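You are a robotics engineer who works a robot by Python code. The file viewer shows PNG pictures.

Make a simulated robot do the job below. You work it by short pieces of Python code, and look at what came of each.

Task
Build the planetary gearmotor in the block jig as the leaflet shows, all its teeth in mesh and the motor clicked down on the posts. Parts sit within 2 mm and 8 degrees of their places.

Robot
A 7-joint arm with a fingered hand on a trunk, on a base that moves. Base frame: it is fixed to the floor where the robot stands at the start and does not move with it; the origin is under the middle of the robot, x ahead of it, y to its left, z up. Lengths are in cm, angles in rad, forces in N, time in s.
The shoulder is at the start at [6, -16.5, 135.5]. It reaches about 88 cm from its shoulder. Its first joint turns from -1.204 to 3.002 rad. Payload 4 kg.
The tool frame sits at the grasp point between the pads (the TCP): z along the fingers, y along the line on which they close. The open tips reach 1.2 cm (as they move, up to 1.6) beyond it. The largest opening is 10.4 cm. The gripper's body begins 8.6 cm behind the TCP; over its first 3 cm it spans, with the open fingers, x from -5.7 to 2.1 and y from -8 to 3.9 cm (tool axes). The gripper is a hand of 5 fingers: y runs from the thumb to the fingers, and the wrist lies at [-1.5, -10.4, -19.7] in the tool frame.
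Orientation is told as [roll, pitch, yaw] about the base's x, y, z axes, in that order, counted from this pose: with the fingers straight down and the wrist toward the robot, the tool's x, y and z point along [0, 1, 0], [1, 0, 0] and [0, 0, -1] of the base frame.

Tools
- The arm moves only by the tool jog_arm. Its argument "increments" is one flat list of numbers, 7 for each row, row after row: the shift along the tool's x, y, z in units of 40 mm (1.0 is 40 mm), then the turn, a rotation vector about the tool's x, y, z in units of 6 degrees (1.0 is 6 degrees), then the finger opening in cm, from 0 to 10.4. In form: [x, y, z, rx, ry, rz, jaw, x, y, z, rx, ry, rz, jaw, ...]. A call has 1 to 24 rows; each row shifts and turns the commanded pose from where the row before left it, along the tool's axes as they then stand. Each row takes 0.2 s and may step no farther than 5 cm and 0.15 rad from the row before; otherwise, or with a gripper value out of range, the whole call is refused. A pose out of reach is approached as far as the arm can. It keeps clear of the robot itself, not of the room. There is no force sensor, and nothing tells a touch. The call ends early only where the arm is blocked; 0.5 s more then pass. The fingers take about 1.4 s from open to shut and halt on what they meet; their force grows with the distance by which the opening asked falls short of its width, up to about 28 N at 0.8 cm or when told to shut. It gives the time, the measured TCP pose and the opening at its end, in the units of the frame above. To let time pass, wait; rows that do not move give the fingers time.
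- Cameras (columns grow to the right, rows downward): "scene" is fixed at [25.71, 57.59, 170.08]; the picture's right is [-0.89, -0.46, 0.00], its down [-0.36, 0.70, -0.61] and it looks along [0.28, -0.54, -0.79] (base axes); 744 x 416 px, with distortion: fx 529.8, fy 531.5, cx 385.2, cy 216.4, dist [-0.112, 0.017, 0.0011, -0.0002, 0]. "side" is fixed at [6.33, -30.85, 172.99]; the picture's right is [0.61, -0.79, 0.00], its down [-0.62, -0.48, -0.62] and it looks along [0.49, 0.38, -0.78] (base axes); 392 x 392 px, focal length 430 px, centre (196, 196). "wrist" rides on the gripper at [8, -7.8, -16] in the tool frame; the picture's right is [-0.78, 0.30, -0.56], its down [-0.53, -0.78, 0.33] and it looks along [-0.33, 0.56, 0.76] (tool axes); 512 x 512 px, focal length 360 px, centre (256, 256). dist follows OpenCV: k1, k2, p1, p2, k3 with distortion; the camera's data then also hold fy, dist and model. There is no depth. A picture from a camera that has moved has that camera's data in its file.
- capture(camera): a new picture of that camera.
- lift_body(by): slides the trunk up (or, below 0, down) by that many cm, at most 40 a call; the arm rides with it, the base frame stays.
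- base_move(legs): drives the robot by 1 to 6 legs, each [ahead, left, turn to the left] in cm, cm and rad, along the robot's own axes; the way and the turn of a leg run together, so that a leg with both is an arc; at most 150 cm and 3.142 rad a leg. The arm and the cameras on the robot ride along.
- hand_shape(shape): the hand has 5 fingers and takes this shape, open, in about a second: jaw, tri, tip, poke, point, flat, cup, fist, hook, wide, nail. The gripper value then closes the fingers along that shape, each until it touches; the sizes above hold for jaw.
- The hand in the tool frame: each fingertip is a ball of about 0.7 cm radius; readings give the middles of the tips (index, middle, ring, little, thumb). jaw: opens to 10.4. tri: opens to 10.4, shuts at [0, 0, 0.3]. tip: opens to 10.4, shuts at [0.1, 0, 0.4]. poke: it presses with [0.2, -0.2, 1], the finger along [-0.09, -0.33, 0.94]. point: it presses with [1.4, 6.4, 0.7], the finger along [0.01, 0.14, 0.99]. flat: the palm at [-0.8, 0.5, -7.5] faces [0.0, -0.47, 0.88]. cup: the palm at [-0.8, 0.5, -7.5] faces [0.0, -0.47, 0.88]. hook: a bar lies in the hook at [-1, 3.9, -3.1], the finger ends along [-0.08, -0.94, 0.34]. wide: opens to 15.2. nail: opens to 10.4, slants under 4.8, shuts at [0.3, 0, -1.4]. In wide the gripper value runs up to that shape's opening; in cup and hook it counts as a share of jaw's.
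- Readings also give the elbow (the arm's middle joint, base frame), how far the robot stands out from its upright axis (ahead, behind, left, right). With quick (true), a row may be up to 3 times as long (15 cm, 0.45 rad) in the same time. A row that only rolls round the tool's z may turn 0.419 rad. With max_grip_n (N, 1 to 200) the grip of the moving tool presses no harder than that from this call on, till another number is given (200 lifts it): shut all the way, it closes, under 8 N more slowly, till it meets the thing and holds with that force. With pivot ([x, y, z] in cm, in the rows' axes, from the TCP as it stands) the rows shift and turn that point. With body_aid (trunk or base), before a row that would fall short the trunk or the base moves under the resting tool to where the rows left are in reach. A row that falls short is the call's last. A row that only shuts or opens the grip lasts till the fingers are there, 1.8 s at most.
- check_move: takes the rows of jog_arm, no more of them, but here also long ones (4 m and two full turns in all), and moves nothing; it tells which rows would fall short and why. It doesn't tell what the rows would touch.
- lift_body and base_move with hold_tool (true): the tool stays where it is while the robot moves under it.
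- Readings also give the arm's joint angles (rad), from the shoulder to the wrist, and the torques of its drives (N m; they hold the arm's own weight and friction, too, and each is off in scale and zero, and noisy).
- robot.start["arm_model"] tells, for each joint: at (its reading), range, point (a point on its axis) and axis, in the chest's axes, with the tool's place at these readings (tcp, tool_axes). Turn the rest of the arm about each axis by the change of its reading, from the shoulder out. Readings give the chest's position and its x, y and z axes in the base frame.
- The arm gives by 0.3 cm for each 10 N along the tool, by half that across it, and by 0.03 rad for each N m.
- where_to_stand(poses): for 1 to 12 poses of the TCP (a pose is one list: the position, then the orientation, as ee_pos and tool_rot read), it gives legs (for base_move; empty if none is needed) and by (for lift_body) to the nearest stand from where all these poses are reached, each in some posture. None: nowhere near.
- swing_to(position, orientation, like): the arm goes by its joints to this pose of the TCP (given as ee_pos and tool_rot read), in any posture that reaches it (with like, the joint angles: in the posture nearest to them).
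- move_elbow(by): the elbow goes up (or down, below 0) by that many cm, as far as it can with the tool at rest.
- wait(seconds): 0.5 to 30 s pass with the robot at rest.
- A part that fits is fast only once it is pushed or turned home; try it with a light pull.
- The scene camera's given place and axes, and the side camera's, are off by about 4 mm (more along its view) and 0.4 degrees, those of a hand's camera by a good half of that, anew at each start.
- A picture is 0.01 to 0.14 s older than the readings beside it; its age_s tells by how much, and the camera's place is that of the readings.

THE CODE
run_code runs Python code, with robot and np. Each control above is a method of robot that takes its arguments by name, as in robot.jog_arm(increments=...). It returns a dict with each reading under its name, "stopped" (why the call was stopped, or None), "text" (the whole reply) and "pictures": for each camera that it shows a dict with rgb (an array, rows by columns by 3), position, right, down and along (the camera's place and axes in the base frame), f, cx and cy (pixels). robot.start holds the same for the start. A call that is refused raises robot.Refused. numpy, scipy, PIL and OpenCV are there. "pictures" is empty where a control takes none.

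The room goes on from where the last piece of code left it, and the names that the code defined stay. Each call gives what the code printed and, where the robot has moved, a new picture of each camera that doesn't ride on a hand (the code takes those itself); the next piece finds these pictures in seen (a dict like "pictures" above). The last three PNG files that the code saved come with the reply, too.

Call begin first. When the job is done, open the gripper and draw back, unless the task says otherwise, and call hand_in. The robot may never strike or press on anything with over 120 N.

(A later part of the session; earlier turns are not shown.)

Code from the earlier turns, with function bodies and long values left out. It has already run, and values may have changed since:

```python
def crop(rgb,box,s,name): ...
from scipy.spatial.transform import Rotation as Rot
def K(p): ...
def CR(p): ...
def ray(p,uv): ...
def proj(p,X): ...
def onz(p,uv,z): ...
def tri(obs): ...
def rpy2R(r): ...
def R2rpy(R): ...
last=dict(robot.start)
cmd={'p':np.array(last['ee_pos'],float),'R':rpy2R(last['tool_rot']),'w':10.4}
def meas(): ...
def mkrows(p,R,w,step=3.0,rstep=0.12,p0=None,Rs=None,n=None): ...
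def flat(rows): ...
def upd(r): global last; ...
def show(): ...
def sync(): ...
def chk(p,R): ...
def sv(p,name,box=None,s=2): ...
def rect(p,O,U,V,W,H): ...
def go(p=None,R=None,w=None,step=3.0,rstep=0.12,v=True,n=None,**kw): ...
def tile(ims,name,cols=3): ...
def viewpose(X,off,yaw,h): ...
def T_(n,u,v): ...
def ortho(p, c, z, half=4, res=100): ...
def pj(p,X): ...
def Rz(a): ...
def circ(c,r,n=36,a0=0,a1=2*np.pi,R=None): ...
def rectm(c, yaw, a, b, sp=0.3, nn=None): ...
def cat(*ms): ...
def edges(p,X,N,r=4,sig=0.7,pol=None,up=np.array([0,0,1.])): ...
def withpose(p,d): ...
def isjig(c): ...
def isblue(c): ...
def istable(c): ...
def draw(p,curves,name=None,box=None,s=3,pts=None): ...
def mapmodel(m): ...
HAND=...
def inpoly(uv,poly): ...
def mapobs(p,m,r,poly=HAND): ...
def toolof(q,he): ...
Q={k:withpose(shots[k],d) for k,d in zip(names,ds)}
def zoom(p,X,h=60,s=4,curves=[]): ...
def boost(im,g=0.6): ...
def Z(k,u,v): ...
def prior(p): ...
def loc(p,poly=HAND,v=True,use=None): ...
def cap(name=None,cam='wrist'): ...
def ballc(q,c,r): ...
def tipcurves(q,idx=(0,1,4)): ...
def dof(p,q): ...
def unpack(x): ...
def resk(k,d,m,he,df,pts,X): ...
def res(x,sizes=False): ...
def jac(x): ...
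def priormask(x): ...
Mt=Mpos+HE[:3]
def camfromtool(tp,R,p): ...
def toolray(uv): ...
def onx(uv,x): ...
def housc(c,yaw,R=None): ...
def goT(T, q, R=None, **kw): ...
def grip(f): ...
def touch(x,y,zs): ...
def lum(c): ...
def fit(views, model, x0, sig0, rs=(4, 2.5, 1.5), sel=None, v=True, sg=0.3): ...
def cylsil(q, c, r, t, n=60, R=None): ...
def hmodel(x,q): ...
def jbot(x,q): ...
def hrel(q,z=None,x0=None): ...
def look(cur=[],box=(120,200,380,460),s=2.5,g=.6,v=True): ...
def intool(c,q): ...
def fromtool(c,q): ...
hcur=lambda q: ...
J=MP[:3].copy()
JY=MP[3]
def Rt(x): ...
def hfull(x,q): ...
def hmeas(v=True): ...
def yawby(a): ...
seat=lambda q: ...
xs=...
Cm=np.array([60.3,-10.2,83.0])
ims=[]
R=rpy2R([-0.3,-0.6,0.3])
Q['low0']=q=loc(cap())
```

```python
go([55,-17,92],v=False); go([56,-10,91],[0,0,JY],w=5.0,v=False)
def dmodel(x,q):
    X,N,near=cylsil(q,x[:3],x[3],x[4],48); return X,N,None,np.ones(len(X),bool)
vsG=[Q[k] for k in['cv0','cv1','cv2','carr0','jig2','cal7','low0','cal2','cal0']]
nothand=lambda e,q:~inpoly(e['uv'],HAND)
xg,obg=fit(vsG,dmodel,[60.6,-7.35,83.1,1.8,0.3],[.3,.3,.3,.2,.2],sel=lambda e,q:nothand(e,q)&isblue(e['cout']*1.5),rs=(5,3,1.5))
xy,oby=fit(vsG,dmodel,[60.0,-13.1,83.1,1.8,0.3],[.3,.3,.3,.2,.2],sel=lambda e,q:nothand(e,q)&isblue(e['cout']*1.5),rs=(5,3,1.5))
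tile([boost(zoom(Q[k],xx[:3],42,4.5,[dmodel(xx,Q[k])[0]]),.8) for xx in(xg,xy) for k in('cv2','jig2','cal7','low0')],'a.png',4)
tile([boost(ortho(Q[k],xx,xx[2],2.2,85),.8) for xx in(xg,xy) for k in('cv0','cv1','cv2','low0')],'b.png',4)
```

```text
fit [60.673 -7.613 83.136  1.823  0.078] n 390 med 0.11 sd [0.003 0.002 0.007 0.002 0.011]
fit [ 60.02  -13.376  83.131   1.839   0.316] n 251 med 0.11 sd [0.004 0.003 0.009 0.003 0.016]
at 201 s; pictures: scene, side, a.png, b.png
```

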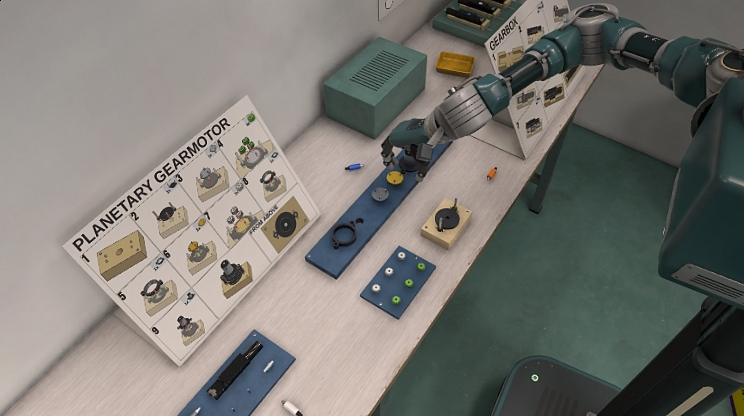

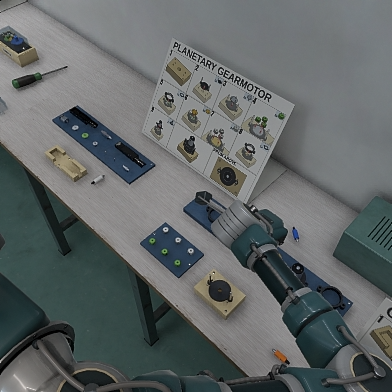

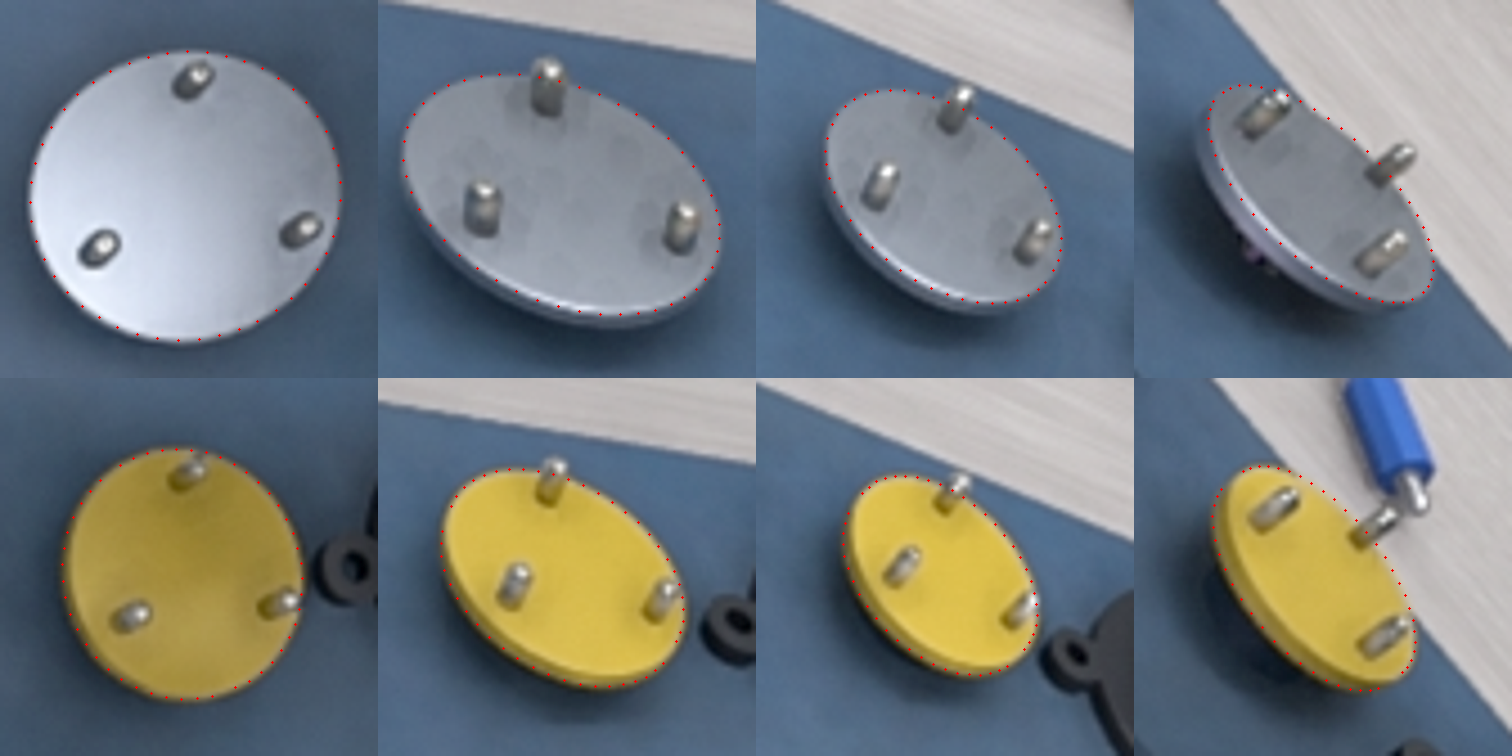

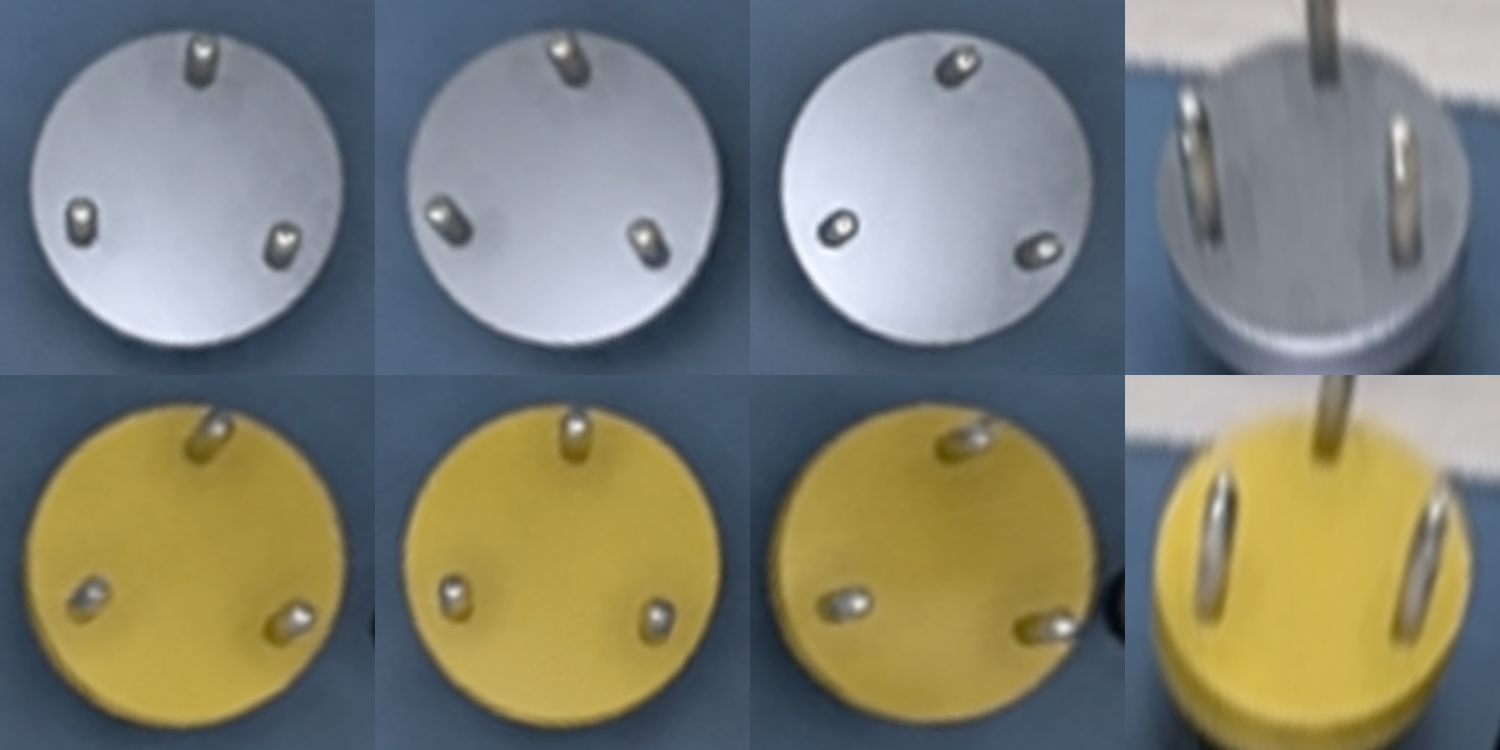

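```python
CRAD,CT=1.83,0.32
def pins(c,yaw,R=None):
    R=Rz(yaw) if R is None else R
    return np.array([np.array(c)+R@[1.35*np.cos(a),1.35*np.sin(a),0] for a in np.arange(3)*2*np.pi/3])
def carc(c,yaw,R=None,shaft=0):
    R=Rz(yaw) if R is None else R
    cs=[circ(c,CRAD,48,R=R)[0]]+[circ(p,0.19,10,R=R)[0] for p in pins(c,0,R)]+[p+np.linspace(0,.78,5)[:,None]*R[:,2] for p in pins(c,0,R)]
    if shaft: cs.append(circ(c-shaft*R[:,2],0.38,14,R=R)[0])
    return np.vstack(cs)
def gmodel(x,q):
    X,N=circ(x[:3],CRAD-0.01,60); near=((q['position']-X)*N).sum(1)>0
    return X-near[:,None]*[0,0,0.06],N,-np.ones(3)/1.7,np.ones(len(X),bool)
def gfit(q,c,poly=HAND,sz=0.06):
    x,ob=fit([q],gmodel,c,[.3,.3,sz],sel=lambda e,q:~inpoly(e['uv'],poly)); print('in tool',intool(x,q)); return x
Gc=xg[:3].copy(); Rg=rpy2R([0,0,JY])@Rot.from_rotvec([-0.018,0,0]).as_matrix(); print(R2rpy(Rg),Rg@[0,1,0])
if (Rg@[0,1,0])[2]<0: Rg=rpy2R([0,0,JY])@Rot.from_rotvec([0.018,0,0]).as_matrix()
print(R2rpy(Rg),Rg@[0,1,0])
go(Gc+[0.1,0,4.5],Rg,w=4.9,v=False); go(Gc+[0.1,0,2.2],step=1,v=False)
q=loc(cap()); x1=gfit(q,Gc)
tgt=np.array([0,-0.05,0.34-CT/2])
goT(x1-Rg@tgt+[0,0,0.03],q,Rg,step=0.6)
for it in range(4):
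    q=loc(cap()); x1=gfit(q,Gc); e=intool(x1,q)-tgt
    if abs(e[2])<0.04 and np.linalg.norm(e[:2])<0.08: break
    go(cmd['p']+0.8*q['R']@e,v=False)
draw(q,[carc(x1,JY)]+tipcurves(q),'a.png',box=(140,220,340,440),s=4);
```

```text
[-0.    -0.018 -0.115] [ 0.993 -0.115  0.018]
[-0.    -0.018 -0.115] [ 0.993 -0.115  0.018]
loc n [ 0  0  0 35 14] res 0.05 T [60.697 -7.71  84.945] rpy [-0.004 -0.018 -0.115] T-cmd [-0.076 -0.097 -0.391]
fit [60.725 -7.572 83.11 ] n 60 med 0.09 sd [0.011 0.016 0.029]
in tool [ 0.147 -0.019  1.835]
t 203.9 pos [60.57, -7.61, 83.48] rot [0.001, -0.023, -0.114] w 4.84 stop None | cmd [60.848 -7.48  83.712] [ 0.004 -0.018 -0.116]
loc n [ 0  0  0 28 14] res 0.05 T [60.709 -7.569 83.402] rpy [ 0.002 -0.024 -0.115] T-cmd [-0.139 -0.089 -0.31 ]
fit [60.713 -7.57  83.127] n 55 med 0.12 sd [0.012 0.015 0.025]
in tool [-0.001 -0.002  0.275]
loc n [ 0  0  0 27 14] res 0.04 T [60.822 -7.635 83.339] rpy [ 0.002 -0.024 -0.115] T-cmd [-0.066 -0.149 -0.298]
fit [60.71  -7.565 83.125] n 56 med 0.12 sd [0.013 0.015 0.026]
in tool [ 0.056 -0.124  0.211]
loc n [ 0  0  0 28 14] res 0.05 T [60.808 -7.549 83.343] rpy [ 0.002 -0.025 -0.114] T-cmd [-0.026 -0.115 -0.268]
fit [60.704 -7.558 83.14 ] n 53 med 0.1 sd [0.013 0.015 0.026]
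in tool [-0.021 -0.107  0.2  ]
at 205 s; pictures: scene, side, a.png
```

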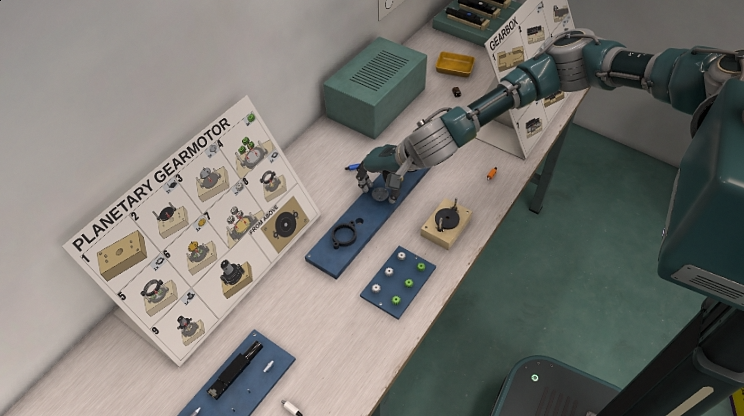

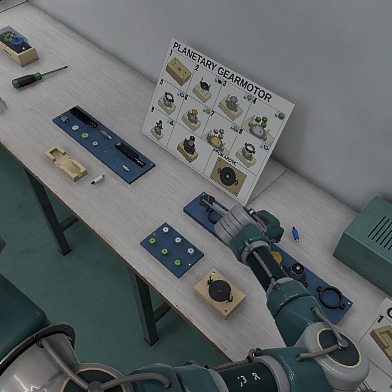

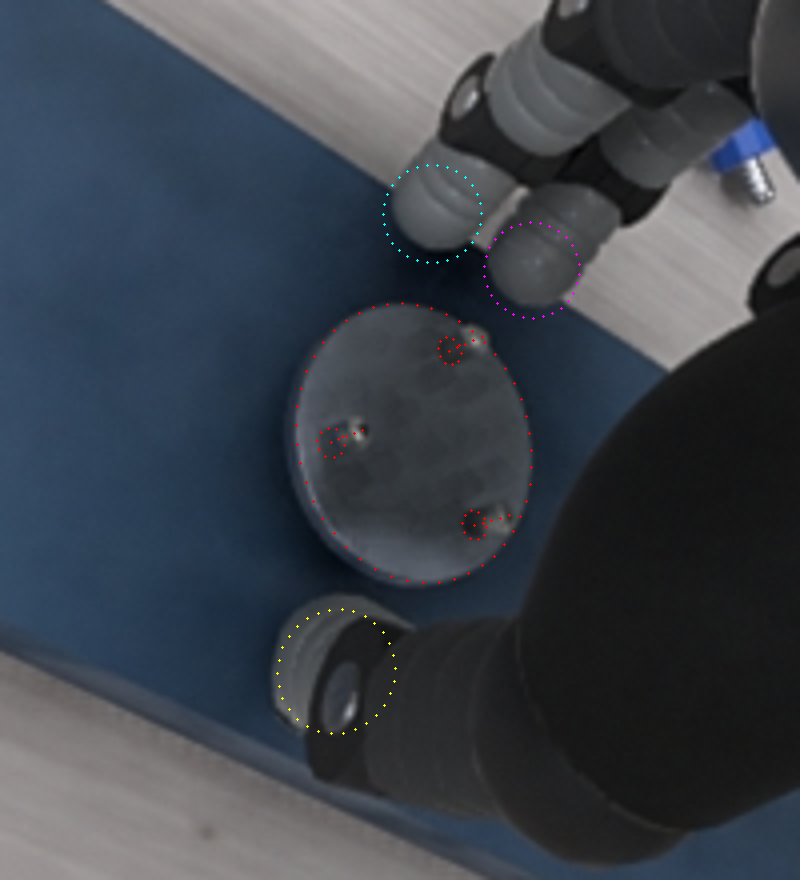

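```python
ct=intool(x1,q); cRt=q['R'].T@Rz(JY)
ccur=lambda q: carc(fromtool(ct,q),0,q['R']@cRt)
grip(5); ims=[]; B=(140,220,340,440)
q=look([ccur],B,3)
go(cmd['p']+[0,0,1.0],step=0.3,v=False); q=look([ccur],B,3); print(last['width'])
if last['width']>2.9:
    go(cmd['p']+[0,0,1.5],step=0.4,v=False); q=look([ccur],B,3)
    go(cmd['p']+[0,0,2.5],step=0.6,v=False); q=look([ccur],B,3)
tile(ims,'a.png',2); print(last['width'])
```

```text
grip 5 w 2.73 [[0.91, 1.6, 0.2], [-0.87, 2.09, 0.36], [-2.45, -0.72, -5.93], [-3.58, -0.76, -6.63], [0.06, -2.21, 0.33]] None
loc n [ 0  0  0 28 14] res 0.04 T [60.791 -7.441 83.517] rpy [ 0.003 -0.028 -0.115] T-cmd [-0.043 -0.007 -0.094]
loc n [ 0  0  0 28 14] res 0.05 T [60.812 -7.548 84.234] rpy [ 0.003 -0.025 -0.115] T-cmd [-0.023 -0.114 -0.376]
1.68
1.68
at 208 s; pictures: scene, side, a.png
```

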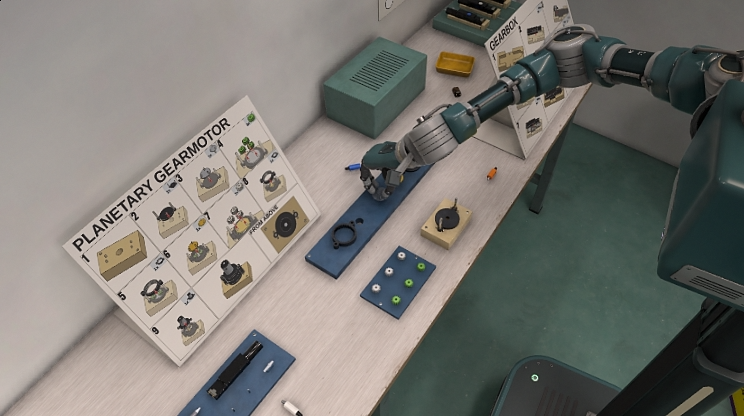

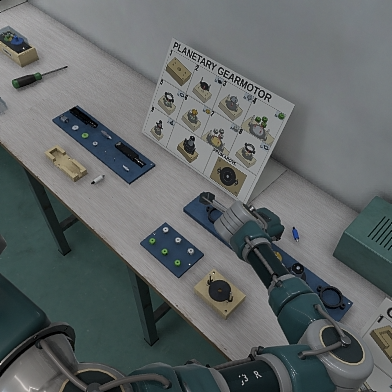

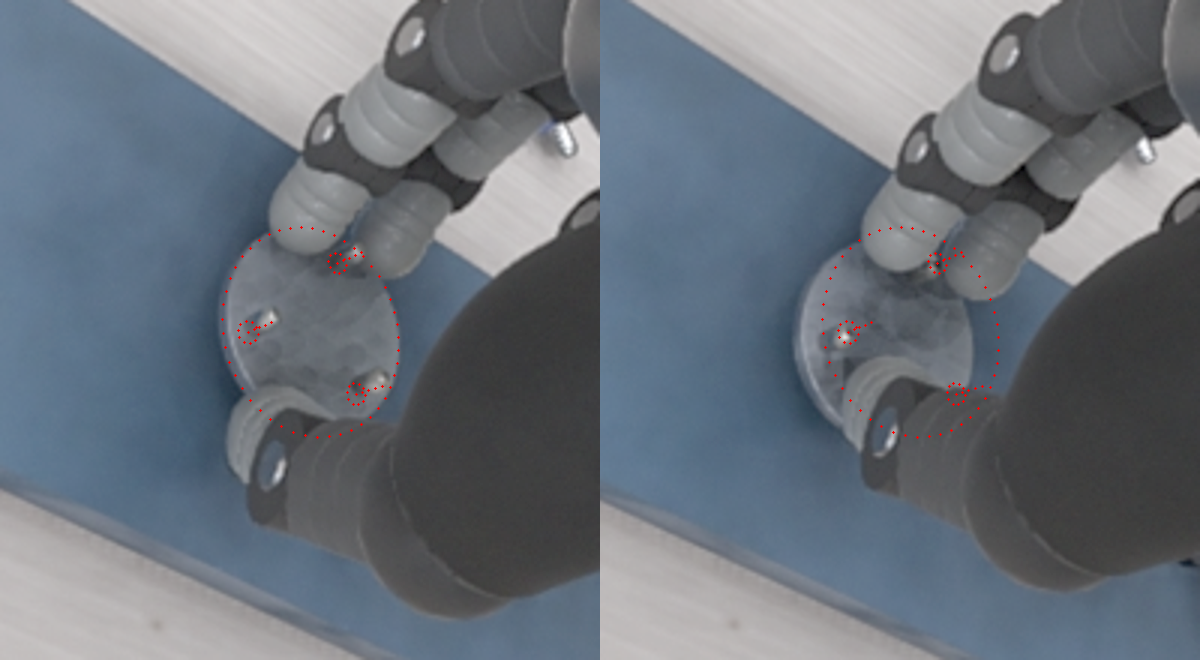

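```python
go(w=4.9,v=False); go(cmd['p']+[0,0,-1.0],step=0.5,v=False)
tgt=np.array([0,-0.05,0.02])
for it in range(6):
    q=loc(cap(),v=False); x1=gfit(q,Gc); e=intool(x1,q)-tgt; print(q['T'],R2rpy(q['R']))
    if abs(e[2])<0.04 and np.linalg.norm(e[:2])<0.08: break
    go(cmd['p']+0.8*q['R']@e,v=False)
ct=intool(x1,q); cRt=q['R'].T@Rz(JY)
ims=[]; q=look([ccur],B,3)
for w in (3.9,3.5,3.2):
    go(w=w,v=False,max_grip_n=4); q=look([ccur],B,3); print(last['width'],last['fingertips'])
tile(ims,'a.png',2)
```

```text
fit [60.749 -7.615 83.125] n 53 med 0.08 sd [0.012 0.015 0.025]
in tool [-0.066  0.008  0.165]
[60.745 -7.549 83.29 ] [ 0.003 -0.025 -0.115]
fit [60.739 -7.605 83.137] n 50 med 0.12 sd [0.014 0.015 0.027]
in tool [-0.005 -0.118  0.094]
[60.855 -7.613 83.234] [ 0.003 -0.026 -0.115]
fit [60.75  -7.604 83.124] n 52 med 0.1 sd [0.013 0.015 0.026]
in tool [-0.016 -0.036  0.039]
[60.787 -7.593 83.164] [ 0.003 -0.026 -0.115]
loc n [ 0  0  0 28 14] res 0.03 T [60.788 -7.59  83.163] rpy [ 0.003 -0.026 -0.115] T-cmd [-0.036 -0.1   -0.272]
loc n [ 0  0  0 27 14] res 0.04 T [60.79  -7.568 83.144] rpy [ 0.003 -0.026 -0.115] T-cmd [-0.034 -0.078 -0.291]
3.77 [[0.73, 2.66, 0.39], [-0.88, 2.62, 0.41], [-2.49, -0.69, -5.59], [-3.61, -0.82, -6.26], [-0.02, -2.52, 0.24]]
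loc n [ 0  0  0 28 14] res 0.04 T [60.778 -7.577 83.164] rpy [ 0.003 -0.026 -0.115] T-cmd [-0.046 -0.087 -0.271]
3.59 [[0.85, 2.36, 0.47], [-0.87, 2.5, 0.44], [-2.49, -0.75, -5.46], [-3.55, -0.8, -6.22], [-0.04, -2.64, 0.29]]
loc n [ 0  0  0 27 14] res 0.04 T [60.751 -7.565 83.19 ] rpy [ 0.003 -0.026 -0.115] T-cmd [-0.073 -0.075 -0.245]
3.44 [[0.81, 2.29, 0.34], [-0.87, 2.48, 0.36], [-2.5, -0.65, -5.85], [-3.56, -0.81, -6.46], [-0.04, -2.23, 0.26]]
at 214 s; pictures: scene, side, a.png
```

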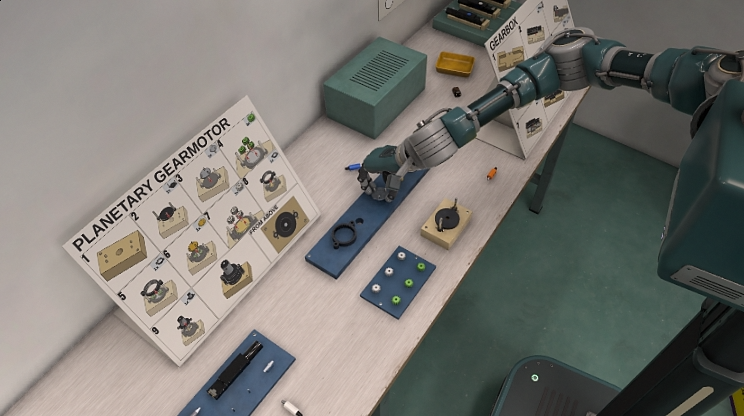

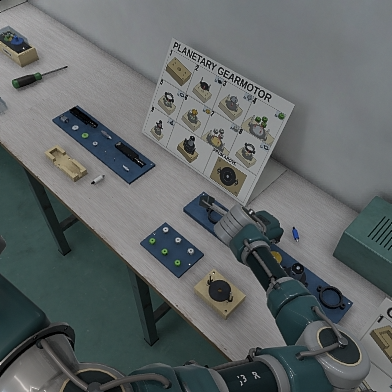

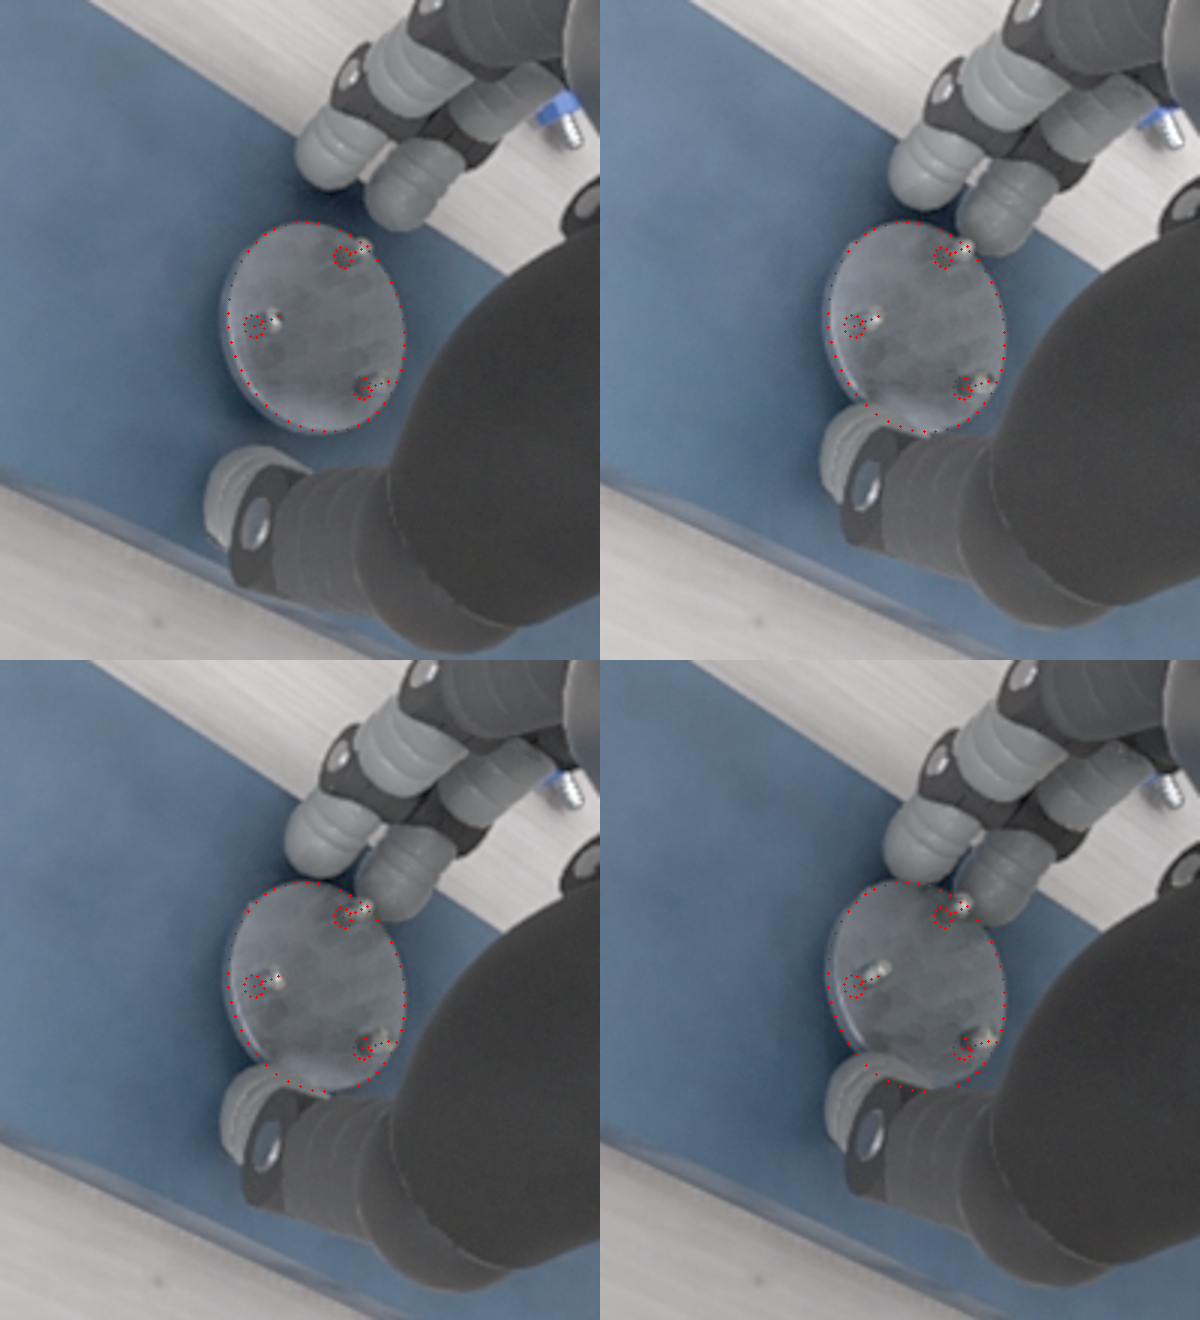

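```python
grip(4); ims=[]
q=look([ccur],B,3)
if last['width']>3.0:
    go(cmd['p']+[0,0,1.0],step=0.3,v=False); q=look([ccur],B,3); print(last['width'],last['fingertips'])
if last['width']>3.0:
    go(cmd['p']+[0,0,1.5],step=0.4,v=False); q=look([ccur],B,3)
    go(cmd['p']+[0,0,2.5],step=0.6,v=False); q=look([ccur],B,3)
tile(ims,'a.png',2); print(last['width'],last['fingertips'])
```

```text
grip 4 w 3.35 [[0.79, 2.19, 0.38], [-0.92, 2.28, 0.24], [-2.52, -0.59, -6.23], [-3.69, -0.68, -6.69], [-0.03, -2.29, 0.24]] None
loc n [ 0  0  0 28 14] res 0.04 T [60.764 -7.564 83.205] rpy [ 0.003 -0.026 -0.115] T-cmd [-0.06  -0.074 -0.23 ]
loc n [ 0  0  0 28 14] res 0.04 T [60.795 -7.586 84.204] rpy [ 0.002 -0.025 -0.115] T-cmd [-0.029 -0.096 -0.231]
2.38 [[0.82, 1.66, 0.44], [-0.94, 1.76, 0.29], [-2.53, -0.76, -6.01], [-3.6, -0.81, -6.6], [-0.07, -1.57, 0.21]]
2.38 [[0.82, 1.66, 0.44], [-0.94, 1.76, 0.29], [-2.53, -0.76, -6.01], [-3.6, -0.81, -6.6], [-0.07, -1.57, 0.21]]
at 216 s; pictures: scene, side, a.png
```

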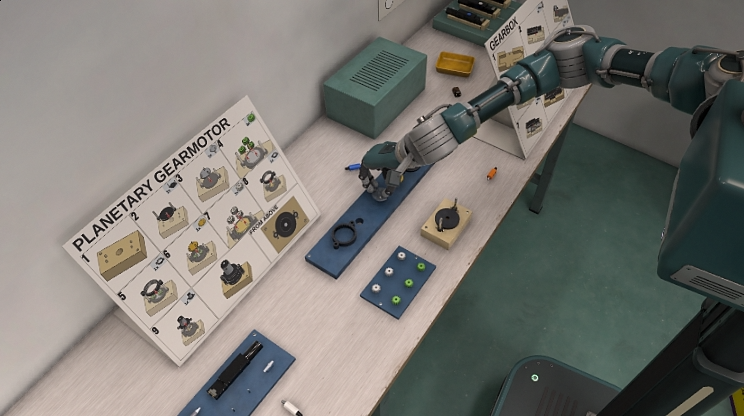

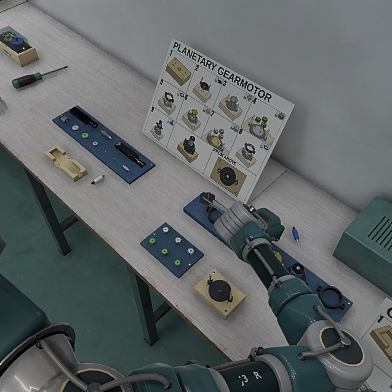

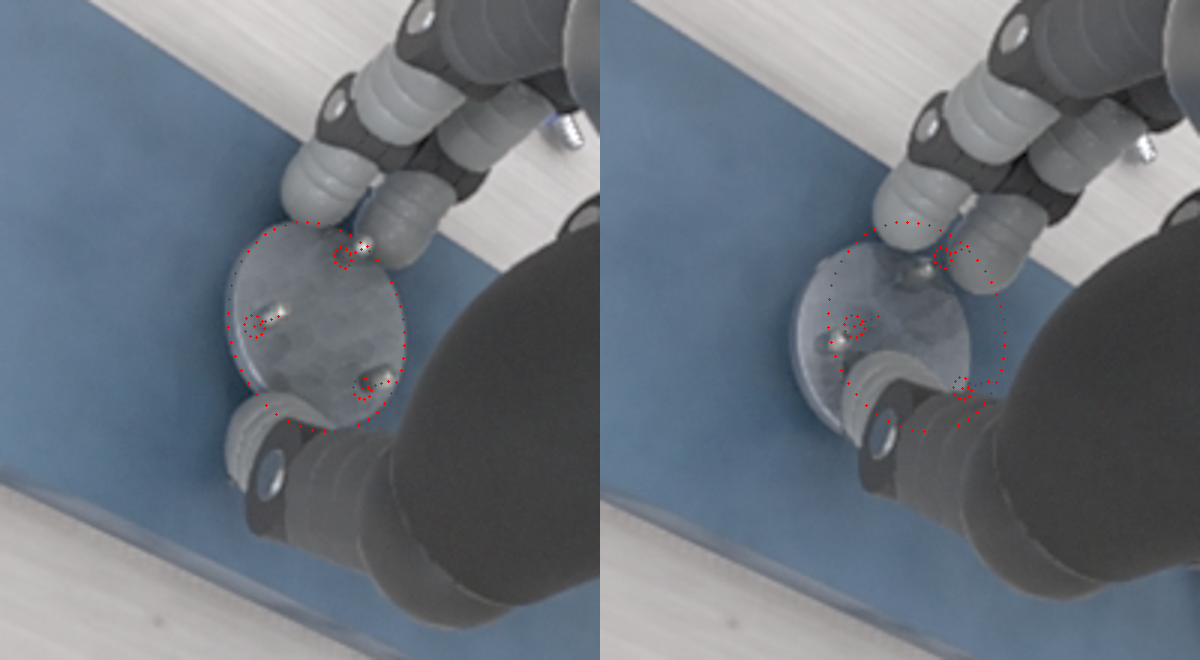

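```python
go(w=4.9,v=False); go(cmd['p']+[0,0,-0.8],rpy2R([0,0.005,JY]),step=0.4,v=False)
tgt=np.array([0,0.03,-0.18])
for it in range(7):
    q=loc(cap(),v=False); x1=gfit(q,Gc); e=intool(x1,q)-tgt; print(q['T'],R2rpy(q['R']))
    if abs(e[2])<0.04 and np.linalg.norm(e[:2])<0.06: break
    go(cmd['p']+0.8*q['R']@e,v=False)
ct=intool(x1,q); cRt=q['R'].T@Rz(JY)
ims=[]; q=look([ccur],B,3)
for w in (3.9,3.4):
    go(w=w,v=False,max_grip_n=5); q=look([ccur],B,3); print(last['width'],last['fingertips'])
grip(5); q=look([ccur],B,3)
tile(ims,'a.png',2)
```

```text
fit [60.662 -7.595 83.126] n 56 med 0.11 sd [0.012 0.015 0.026]
in tool [-0.016 -0.069  0.263]
[60.733 -7.585 83.389] [-0.004  0.005 -0.117]
fit [60.659 -7.58  83.126] n 52 med 0.12 sd [0.012 0.015 0.027]
in tool [ 0.06  -0.072 -0.13 ]
[60.722 -7.648 82.996] [-0.003  0.004 -0.115]
fit [60.659 -7.579 83.138] n 44 med 0.14 sd [0.014 0.016 0.03 ]
in tool [-0.057  0.085 -0.181]
[60.58  -7.513 82.957] [-0.004  0.004 -0.115]
fit [60.648 -7.578 83.15 ] n 45 med 0.09 sd [0.016 0.017 0.031]
in tool [-0.016  0.075 -0.18 ]
[60.574 -7.554 82.97 ] [-0.003  0.004 -0.116]
loc n [ 0  0  0 27 14] res 0.05 T [60.581 -7.557 82.959] rpy [-0.003  0.004 -0.116] T-cmd [-0.125 -0.069 -0.282]
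loc n [ 0  0  0 28 14] res 0.05 T [60.595 -7.567 82.961] rpy [-0.003  0.004 -0.116] T-cmd [-0.11  -0.079 -0.28 ]
3.6 [[0.85, 2.44, 0.46], [-0.93, 2.52, 0.38], [-2.48, -0.74, -5.64], [-3.62, -0.83, -6.3], [0.14, -2.35, 0.28]]
loc n [ 0  0  0 27 14] res 0.04 T [60.59  -7.558 82.956] rpy [-0.003  0.004 -0.115] T-cmd [-0.115 -0.07  -0.285]
3.65 [[0.92, 2.37, 0.35], [-0.93, 2.52, 0.38], [-2.48, -0.68, -5.52], [-3.58, -0.81, -6.2], [-0.01, -2.47, 0.29]]
grip 5 w 3.37 [[0.89, 2.32, 0.27], [-0.89, 2.44, 0.36], [-2.56, -0.68, -6.09], [-3.6, -0.77, -6.7], [-0.08, -2.27, 0.25]] None
loc n [ 0  0  0 28 14] res 0.04 T [60.583 -7.567 82.969] rpy [-0.004  0.004 -0.115] T-cmd [-0.123 -0.079 -0.272]
at 222 s; pictures: scene, side, a.png
```

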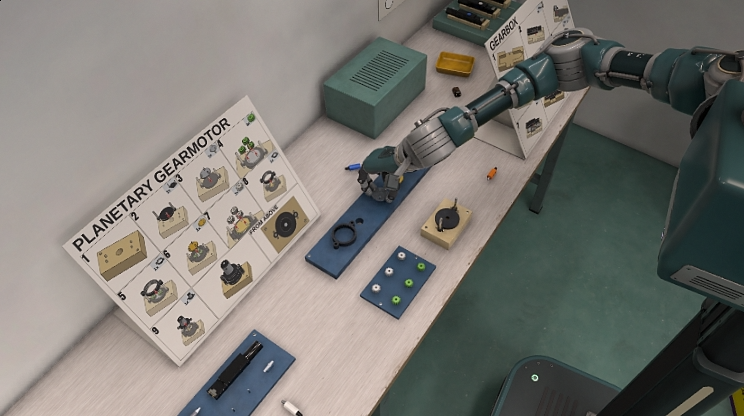

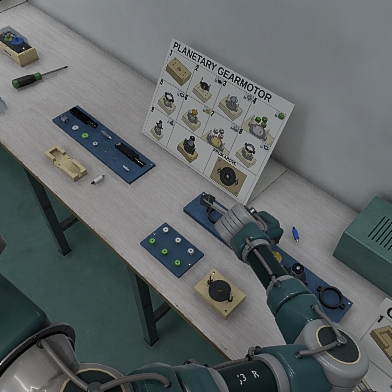

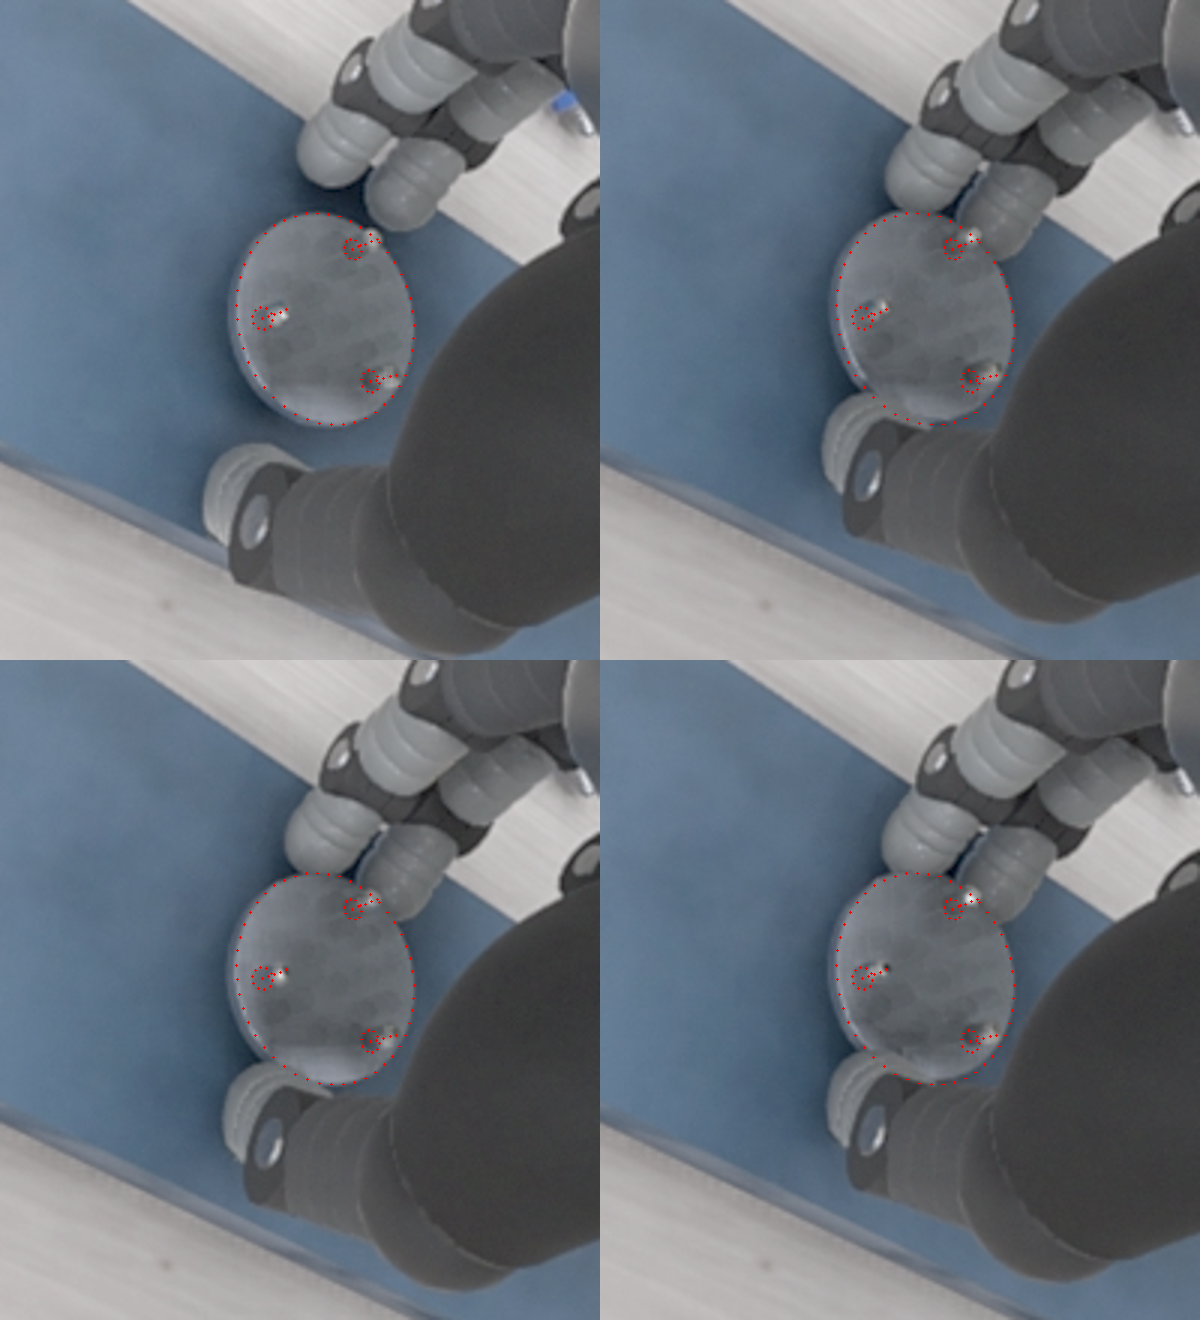

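```python
ims=[]
for dz in (0.25,0.35,0.6,1.0):
    go(cmd['p']+[0,0,dz],step=0.25,v=False); q=look([ccur],B,3); print(last['width'],last['fingertips'])
    if last['width']<3.1: break
tile(ims,'a.png',2)
```

```text
loc n [ 0  0  0 27 14] res 0.04 T [60.618 -7.548 83.179] rpy [-0.004  0.004 -0.115] T-cmd [-0.088 -0.06  -0.312]
3.35 [[0.89, 2.32, 0.27], [-0.89, 2.44, 0.36], [-2.47, -0.61, -6.35], [-3.71, -0.63, -6.86], [-0.08, -2.27, 0.25]]
loc n [ 0  0  0 27 14] res 0.04 T [60.686 -7.523 83.535] rpy [-0.004  0.005 -0.116] T-cmd [-0.02  -0.035 -0.307]
3.33 [[0.89, 2.32, 0.27], [-0.89, 2.44, 0.36], [-2.43, -0.37, -6.43], [-3.71, -0.63, -6.86], [-0.08, -2.27, 0.25]]
loc n [ 0  0  0 28 14] res 0.04 T [60.67  -7.496 84.061] rpy [-0.003  0.004 -0.116] T-cmd [-0.035 -0.008 -0.38 ]
3.33 [[0.89, 2.32, 0.27], [-0.89, 2.44, 0.36], [-2.43, -0.37, -6.43], [-3.71, -0.63, -6.86], [-0.08, -2.27, 0.25]]
loc n [ 0  0  0 29 14] res 0.05 T [60.702 -7.548 85.149] rpy [-0.005  0.002 -0.115] T-cmd [-0.003 -0.06  -0.292]
3.33 [[0.89, 2.32, 0.27], [-0.89, 2.44, 0.36], [-2.43, -0.37, -6.43], [-3.71, -0.63, -6.86], [-0.08, -2.27, 0.25]]
at 226 s; pictures: scene, side, a.png
```

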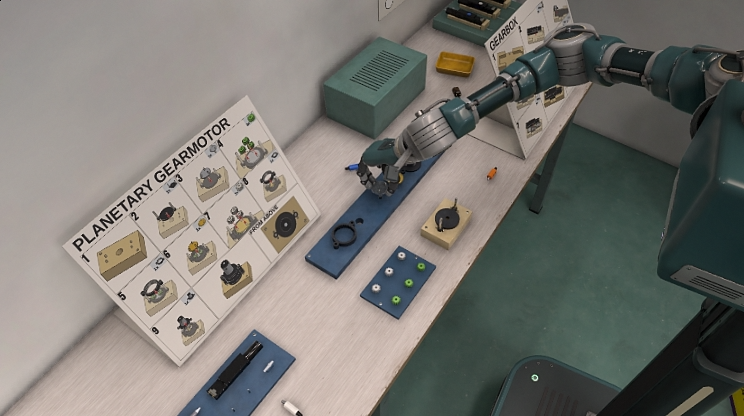

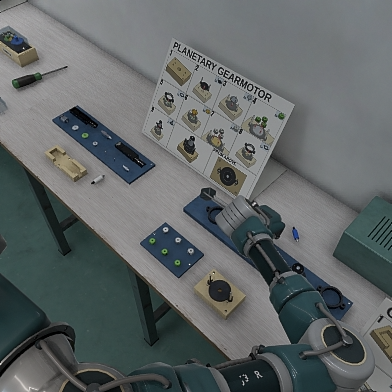

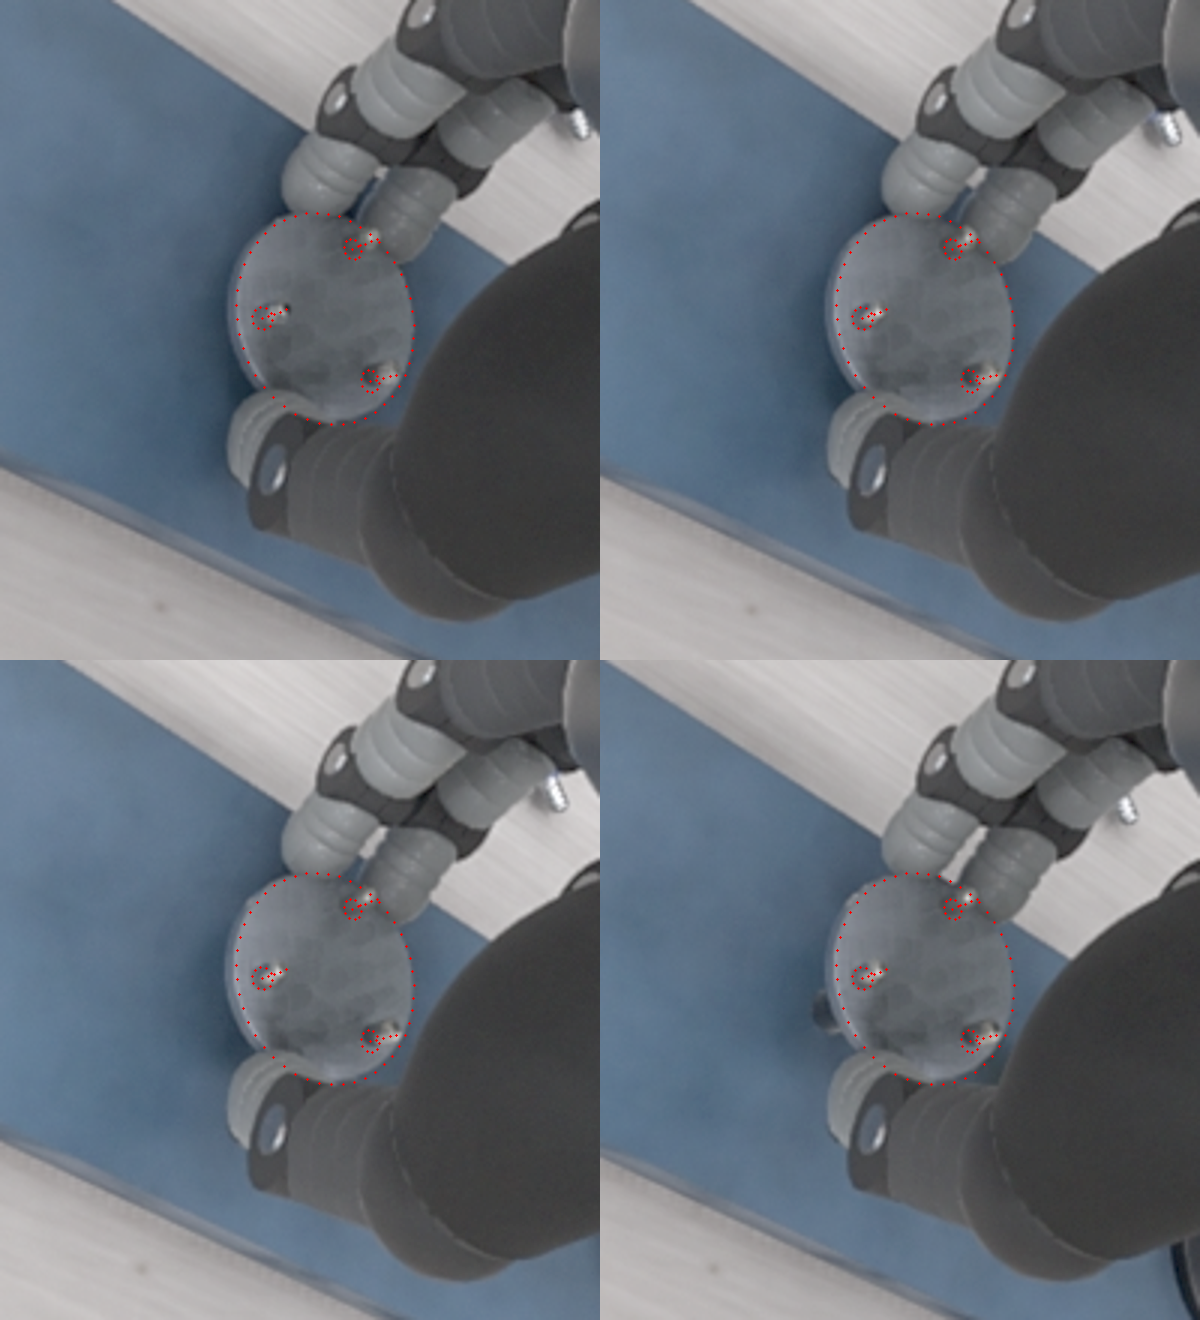

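```python
go(cmd['p']+[0,0,1.5],step=0.5,v=False); go(cmd['p']+[0,0,3.5],step=1,v=False)
go([55,-9,90.5],step=1.5,v=False)
ims=[]; q=look([],(180,250,320,400),6,g=0.7); Q['gh']=q; print(last['width'])
ims.append(boost(draw(q,[carc(fromtool(ct,q),0,q['R']@cRt,shaft=2.9)],box=(180,250,320,400),s=6),.7))
tile(ims,'a.png',2)
```

```text
loc n [48  0  0 41 14] res 0.04 T [54.841 -9.091 90.297] rpy [-0.004  0.004 -0.116] T-cmd [-0.159 -0.091 -0.203]
3.33
at 229 s; pictures: scene, side, a.png
```

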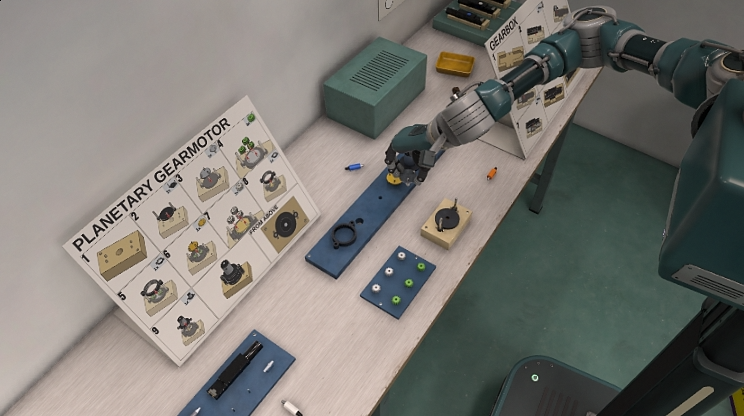

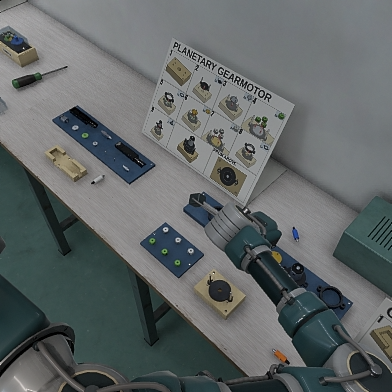

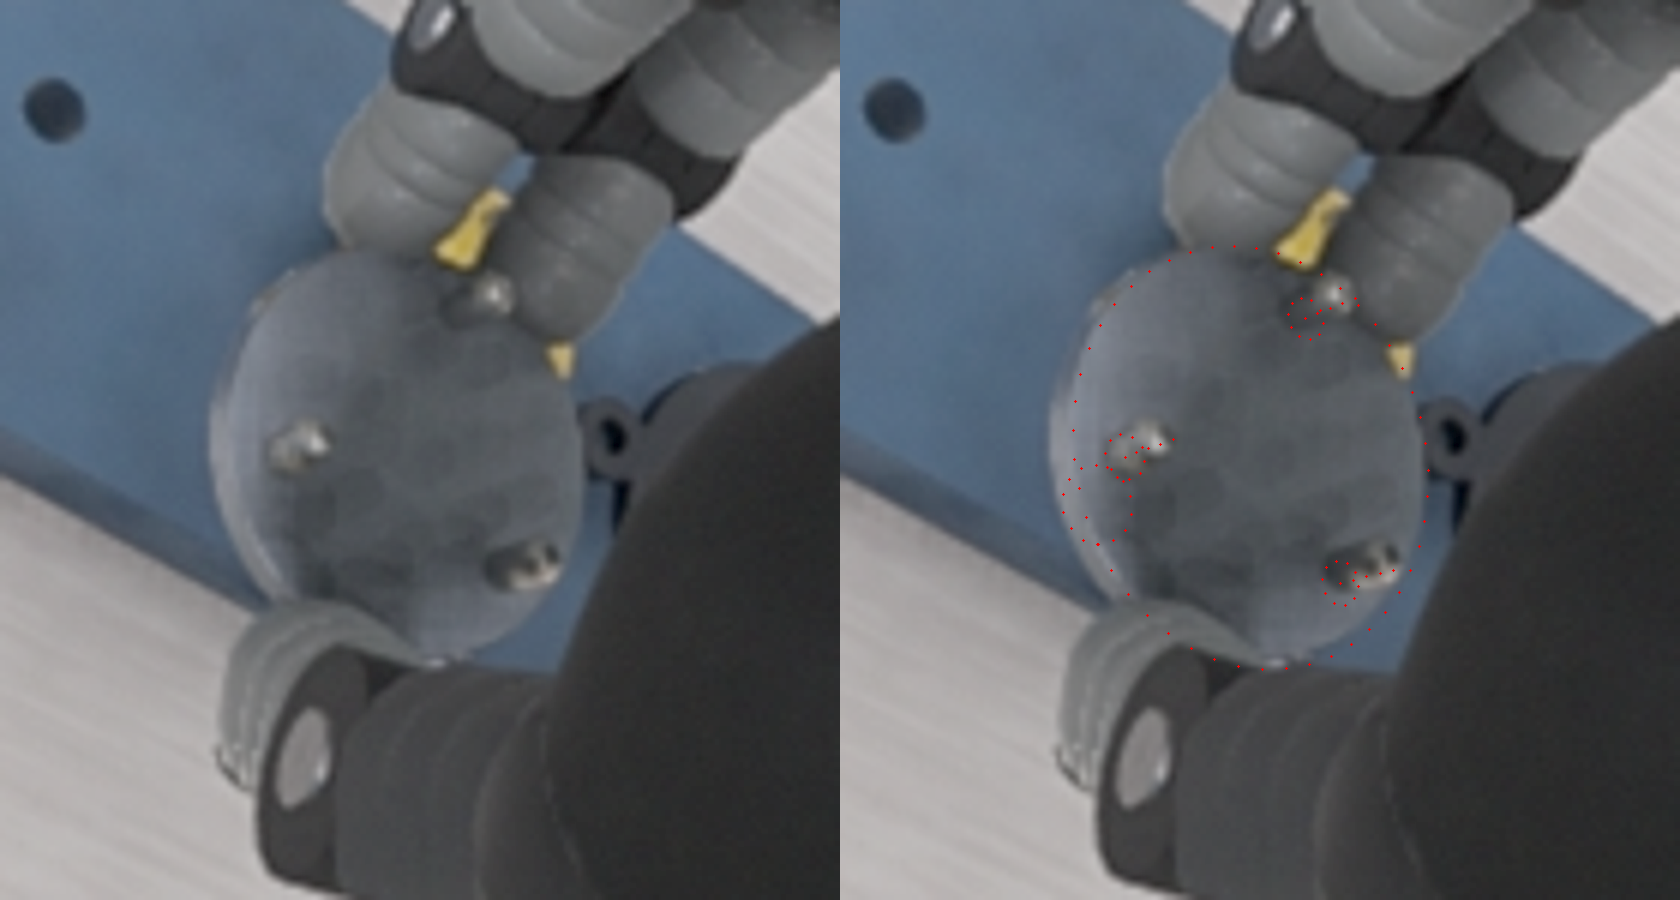

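```python
go([46.5,-15.5,90.5],step=1.5,v=False); go([46.5,-16.0,86.5],step=1.5,v=False)
HAND3=np.array([(232,280),(232,255),(285,200),(335,180),(390,178),(512,255),(512,512),(410,512),(380,410),(295,450),(212,425),(212,358),(228,347),(243,351),(254,360),(271,358),(284,322),(296,300),(272,310),(255,297),(245,293),(234,292)],np.int32)
def cmodel(x,q):
    R=Rt(x[3:6]); X,N,near=cylsil(q,x[:3],x[6],x[7],90,R=R)
    return X,N,np.ones(3)/1.7,np.ones(len(X),bool)
q=loc(cap(),poly=HAND3); c=fromtool(ct,q); Q['gh']=q
xc,ob=fit([q],cmodel,[*c,JY,0,0,CRAD+0.005,CT],[.1,.1,.06,.01,.05,.05,.01,.02],rs=(3,2,1.5),sel=lambda e,q:~inpoly(e['uv'],HAND3)&istable(e['cout'])&(e['g']>6))
print('in tool',intool(xc[:3],q))
tile([boost(draw(q,[carc(xc[:3],0,Rt(xc[3:6]),shaft=2.6)],box=(180,250,320,400),s=6,pts=ob[0][1]),.8),boost(draw(q,[],box=(180,250,320,400),s=6),.8)],'a.png',2)
```

```text
loc n [52  0  0 39 14] res 0.05 T [ 46.44  -16.     86.373] rpy [-0.003  0.005 -0.115] T-cmd [-0.06   0.    -0.127]
fit [ 46.553 -15.959  86.536  -0.115  -0.021   0.013   1.801   0.32 ] n 55 med 0.08 sd [0.027 0.036 0.064 0.01  0.011 0.011 0.009 0.02 ]
in tool [ 0.053  0.106 -0.164]
at 232 s; pictures: scene, side, a.png
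```

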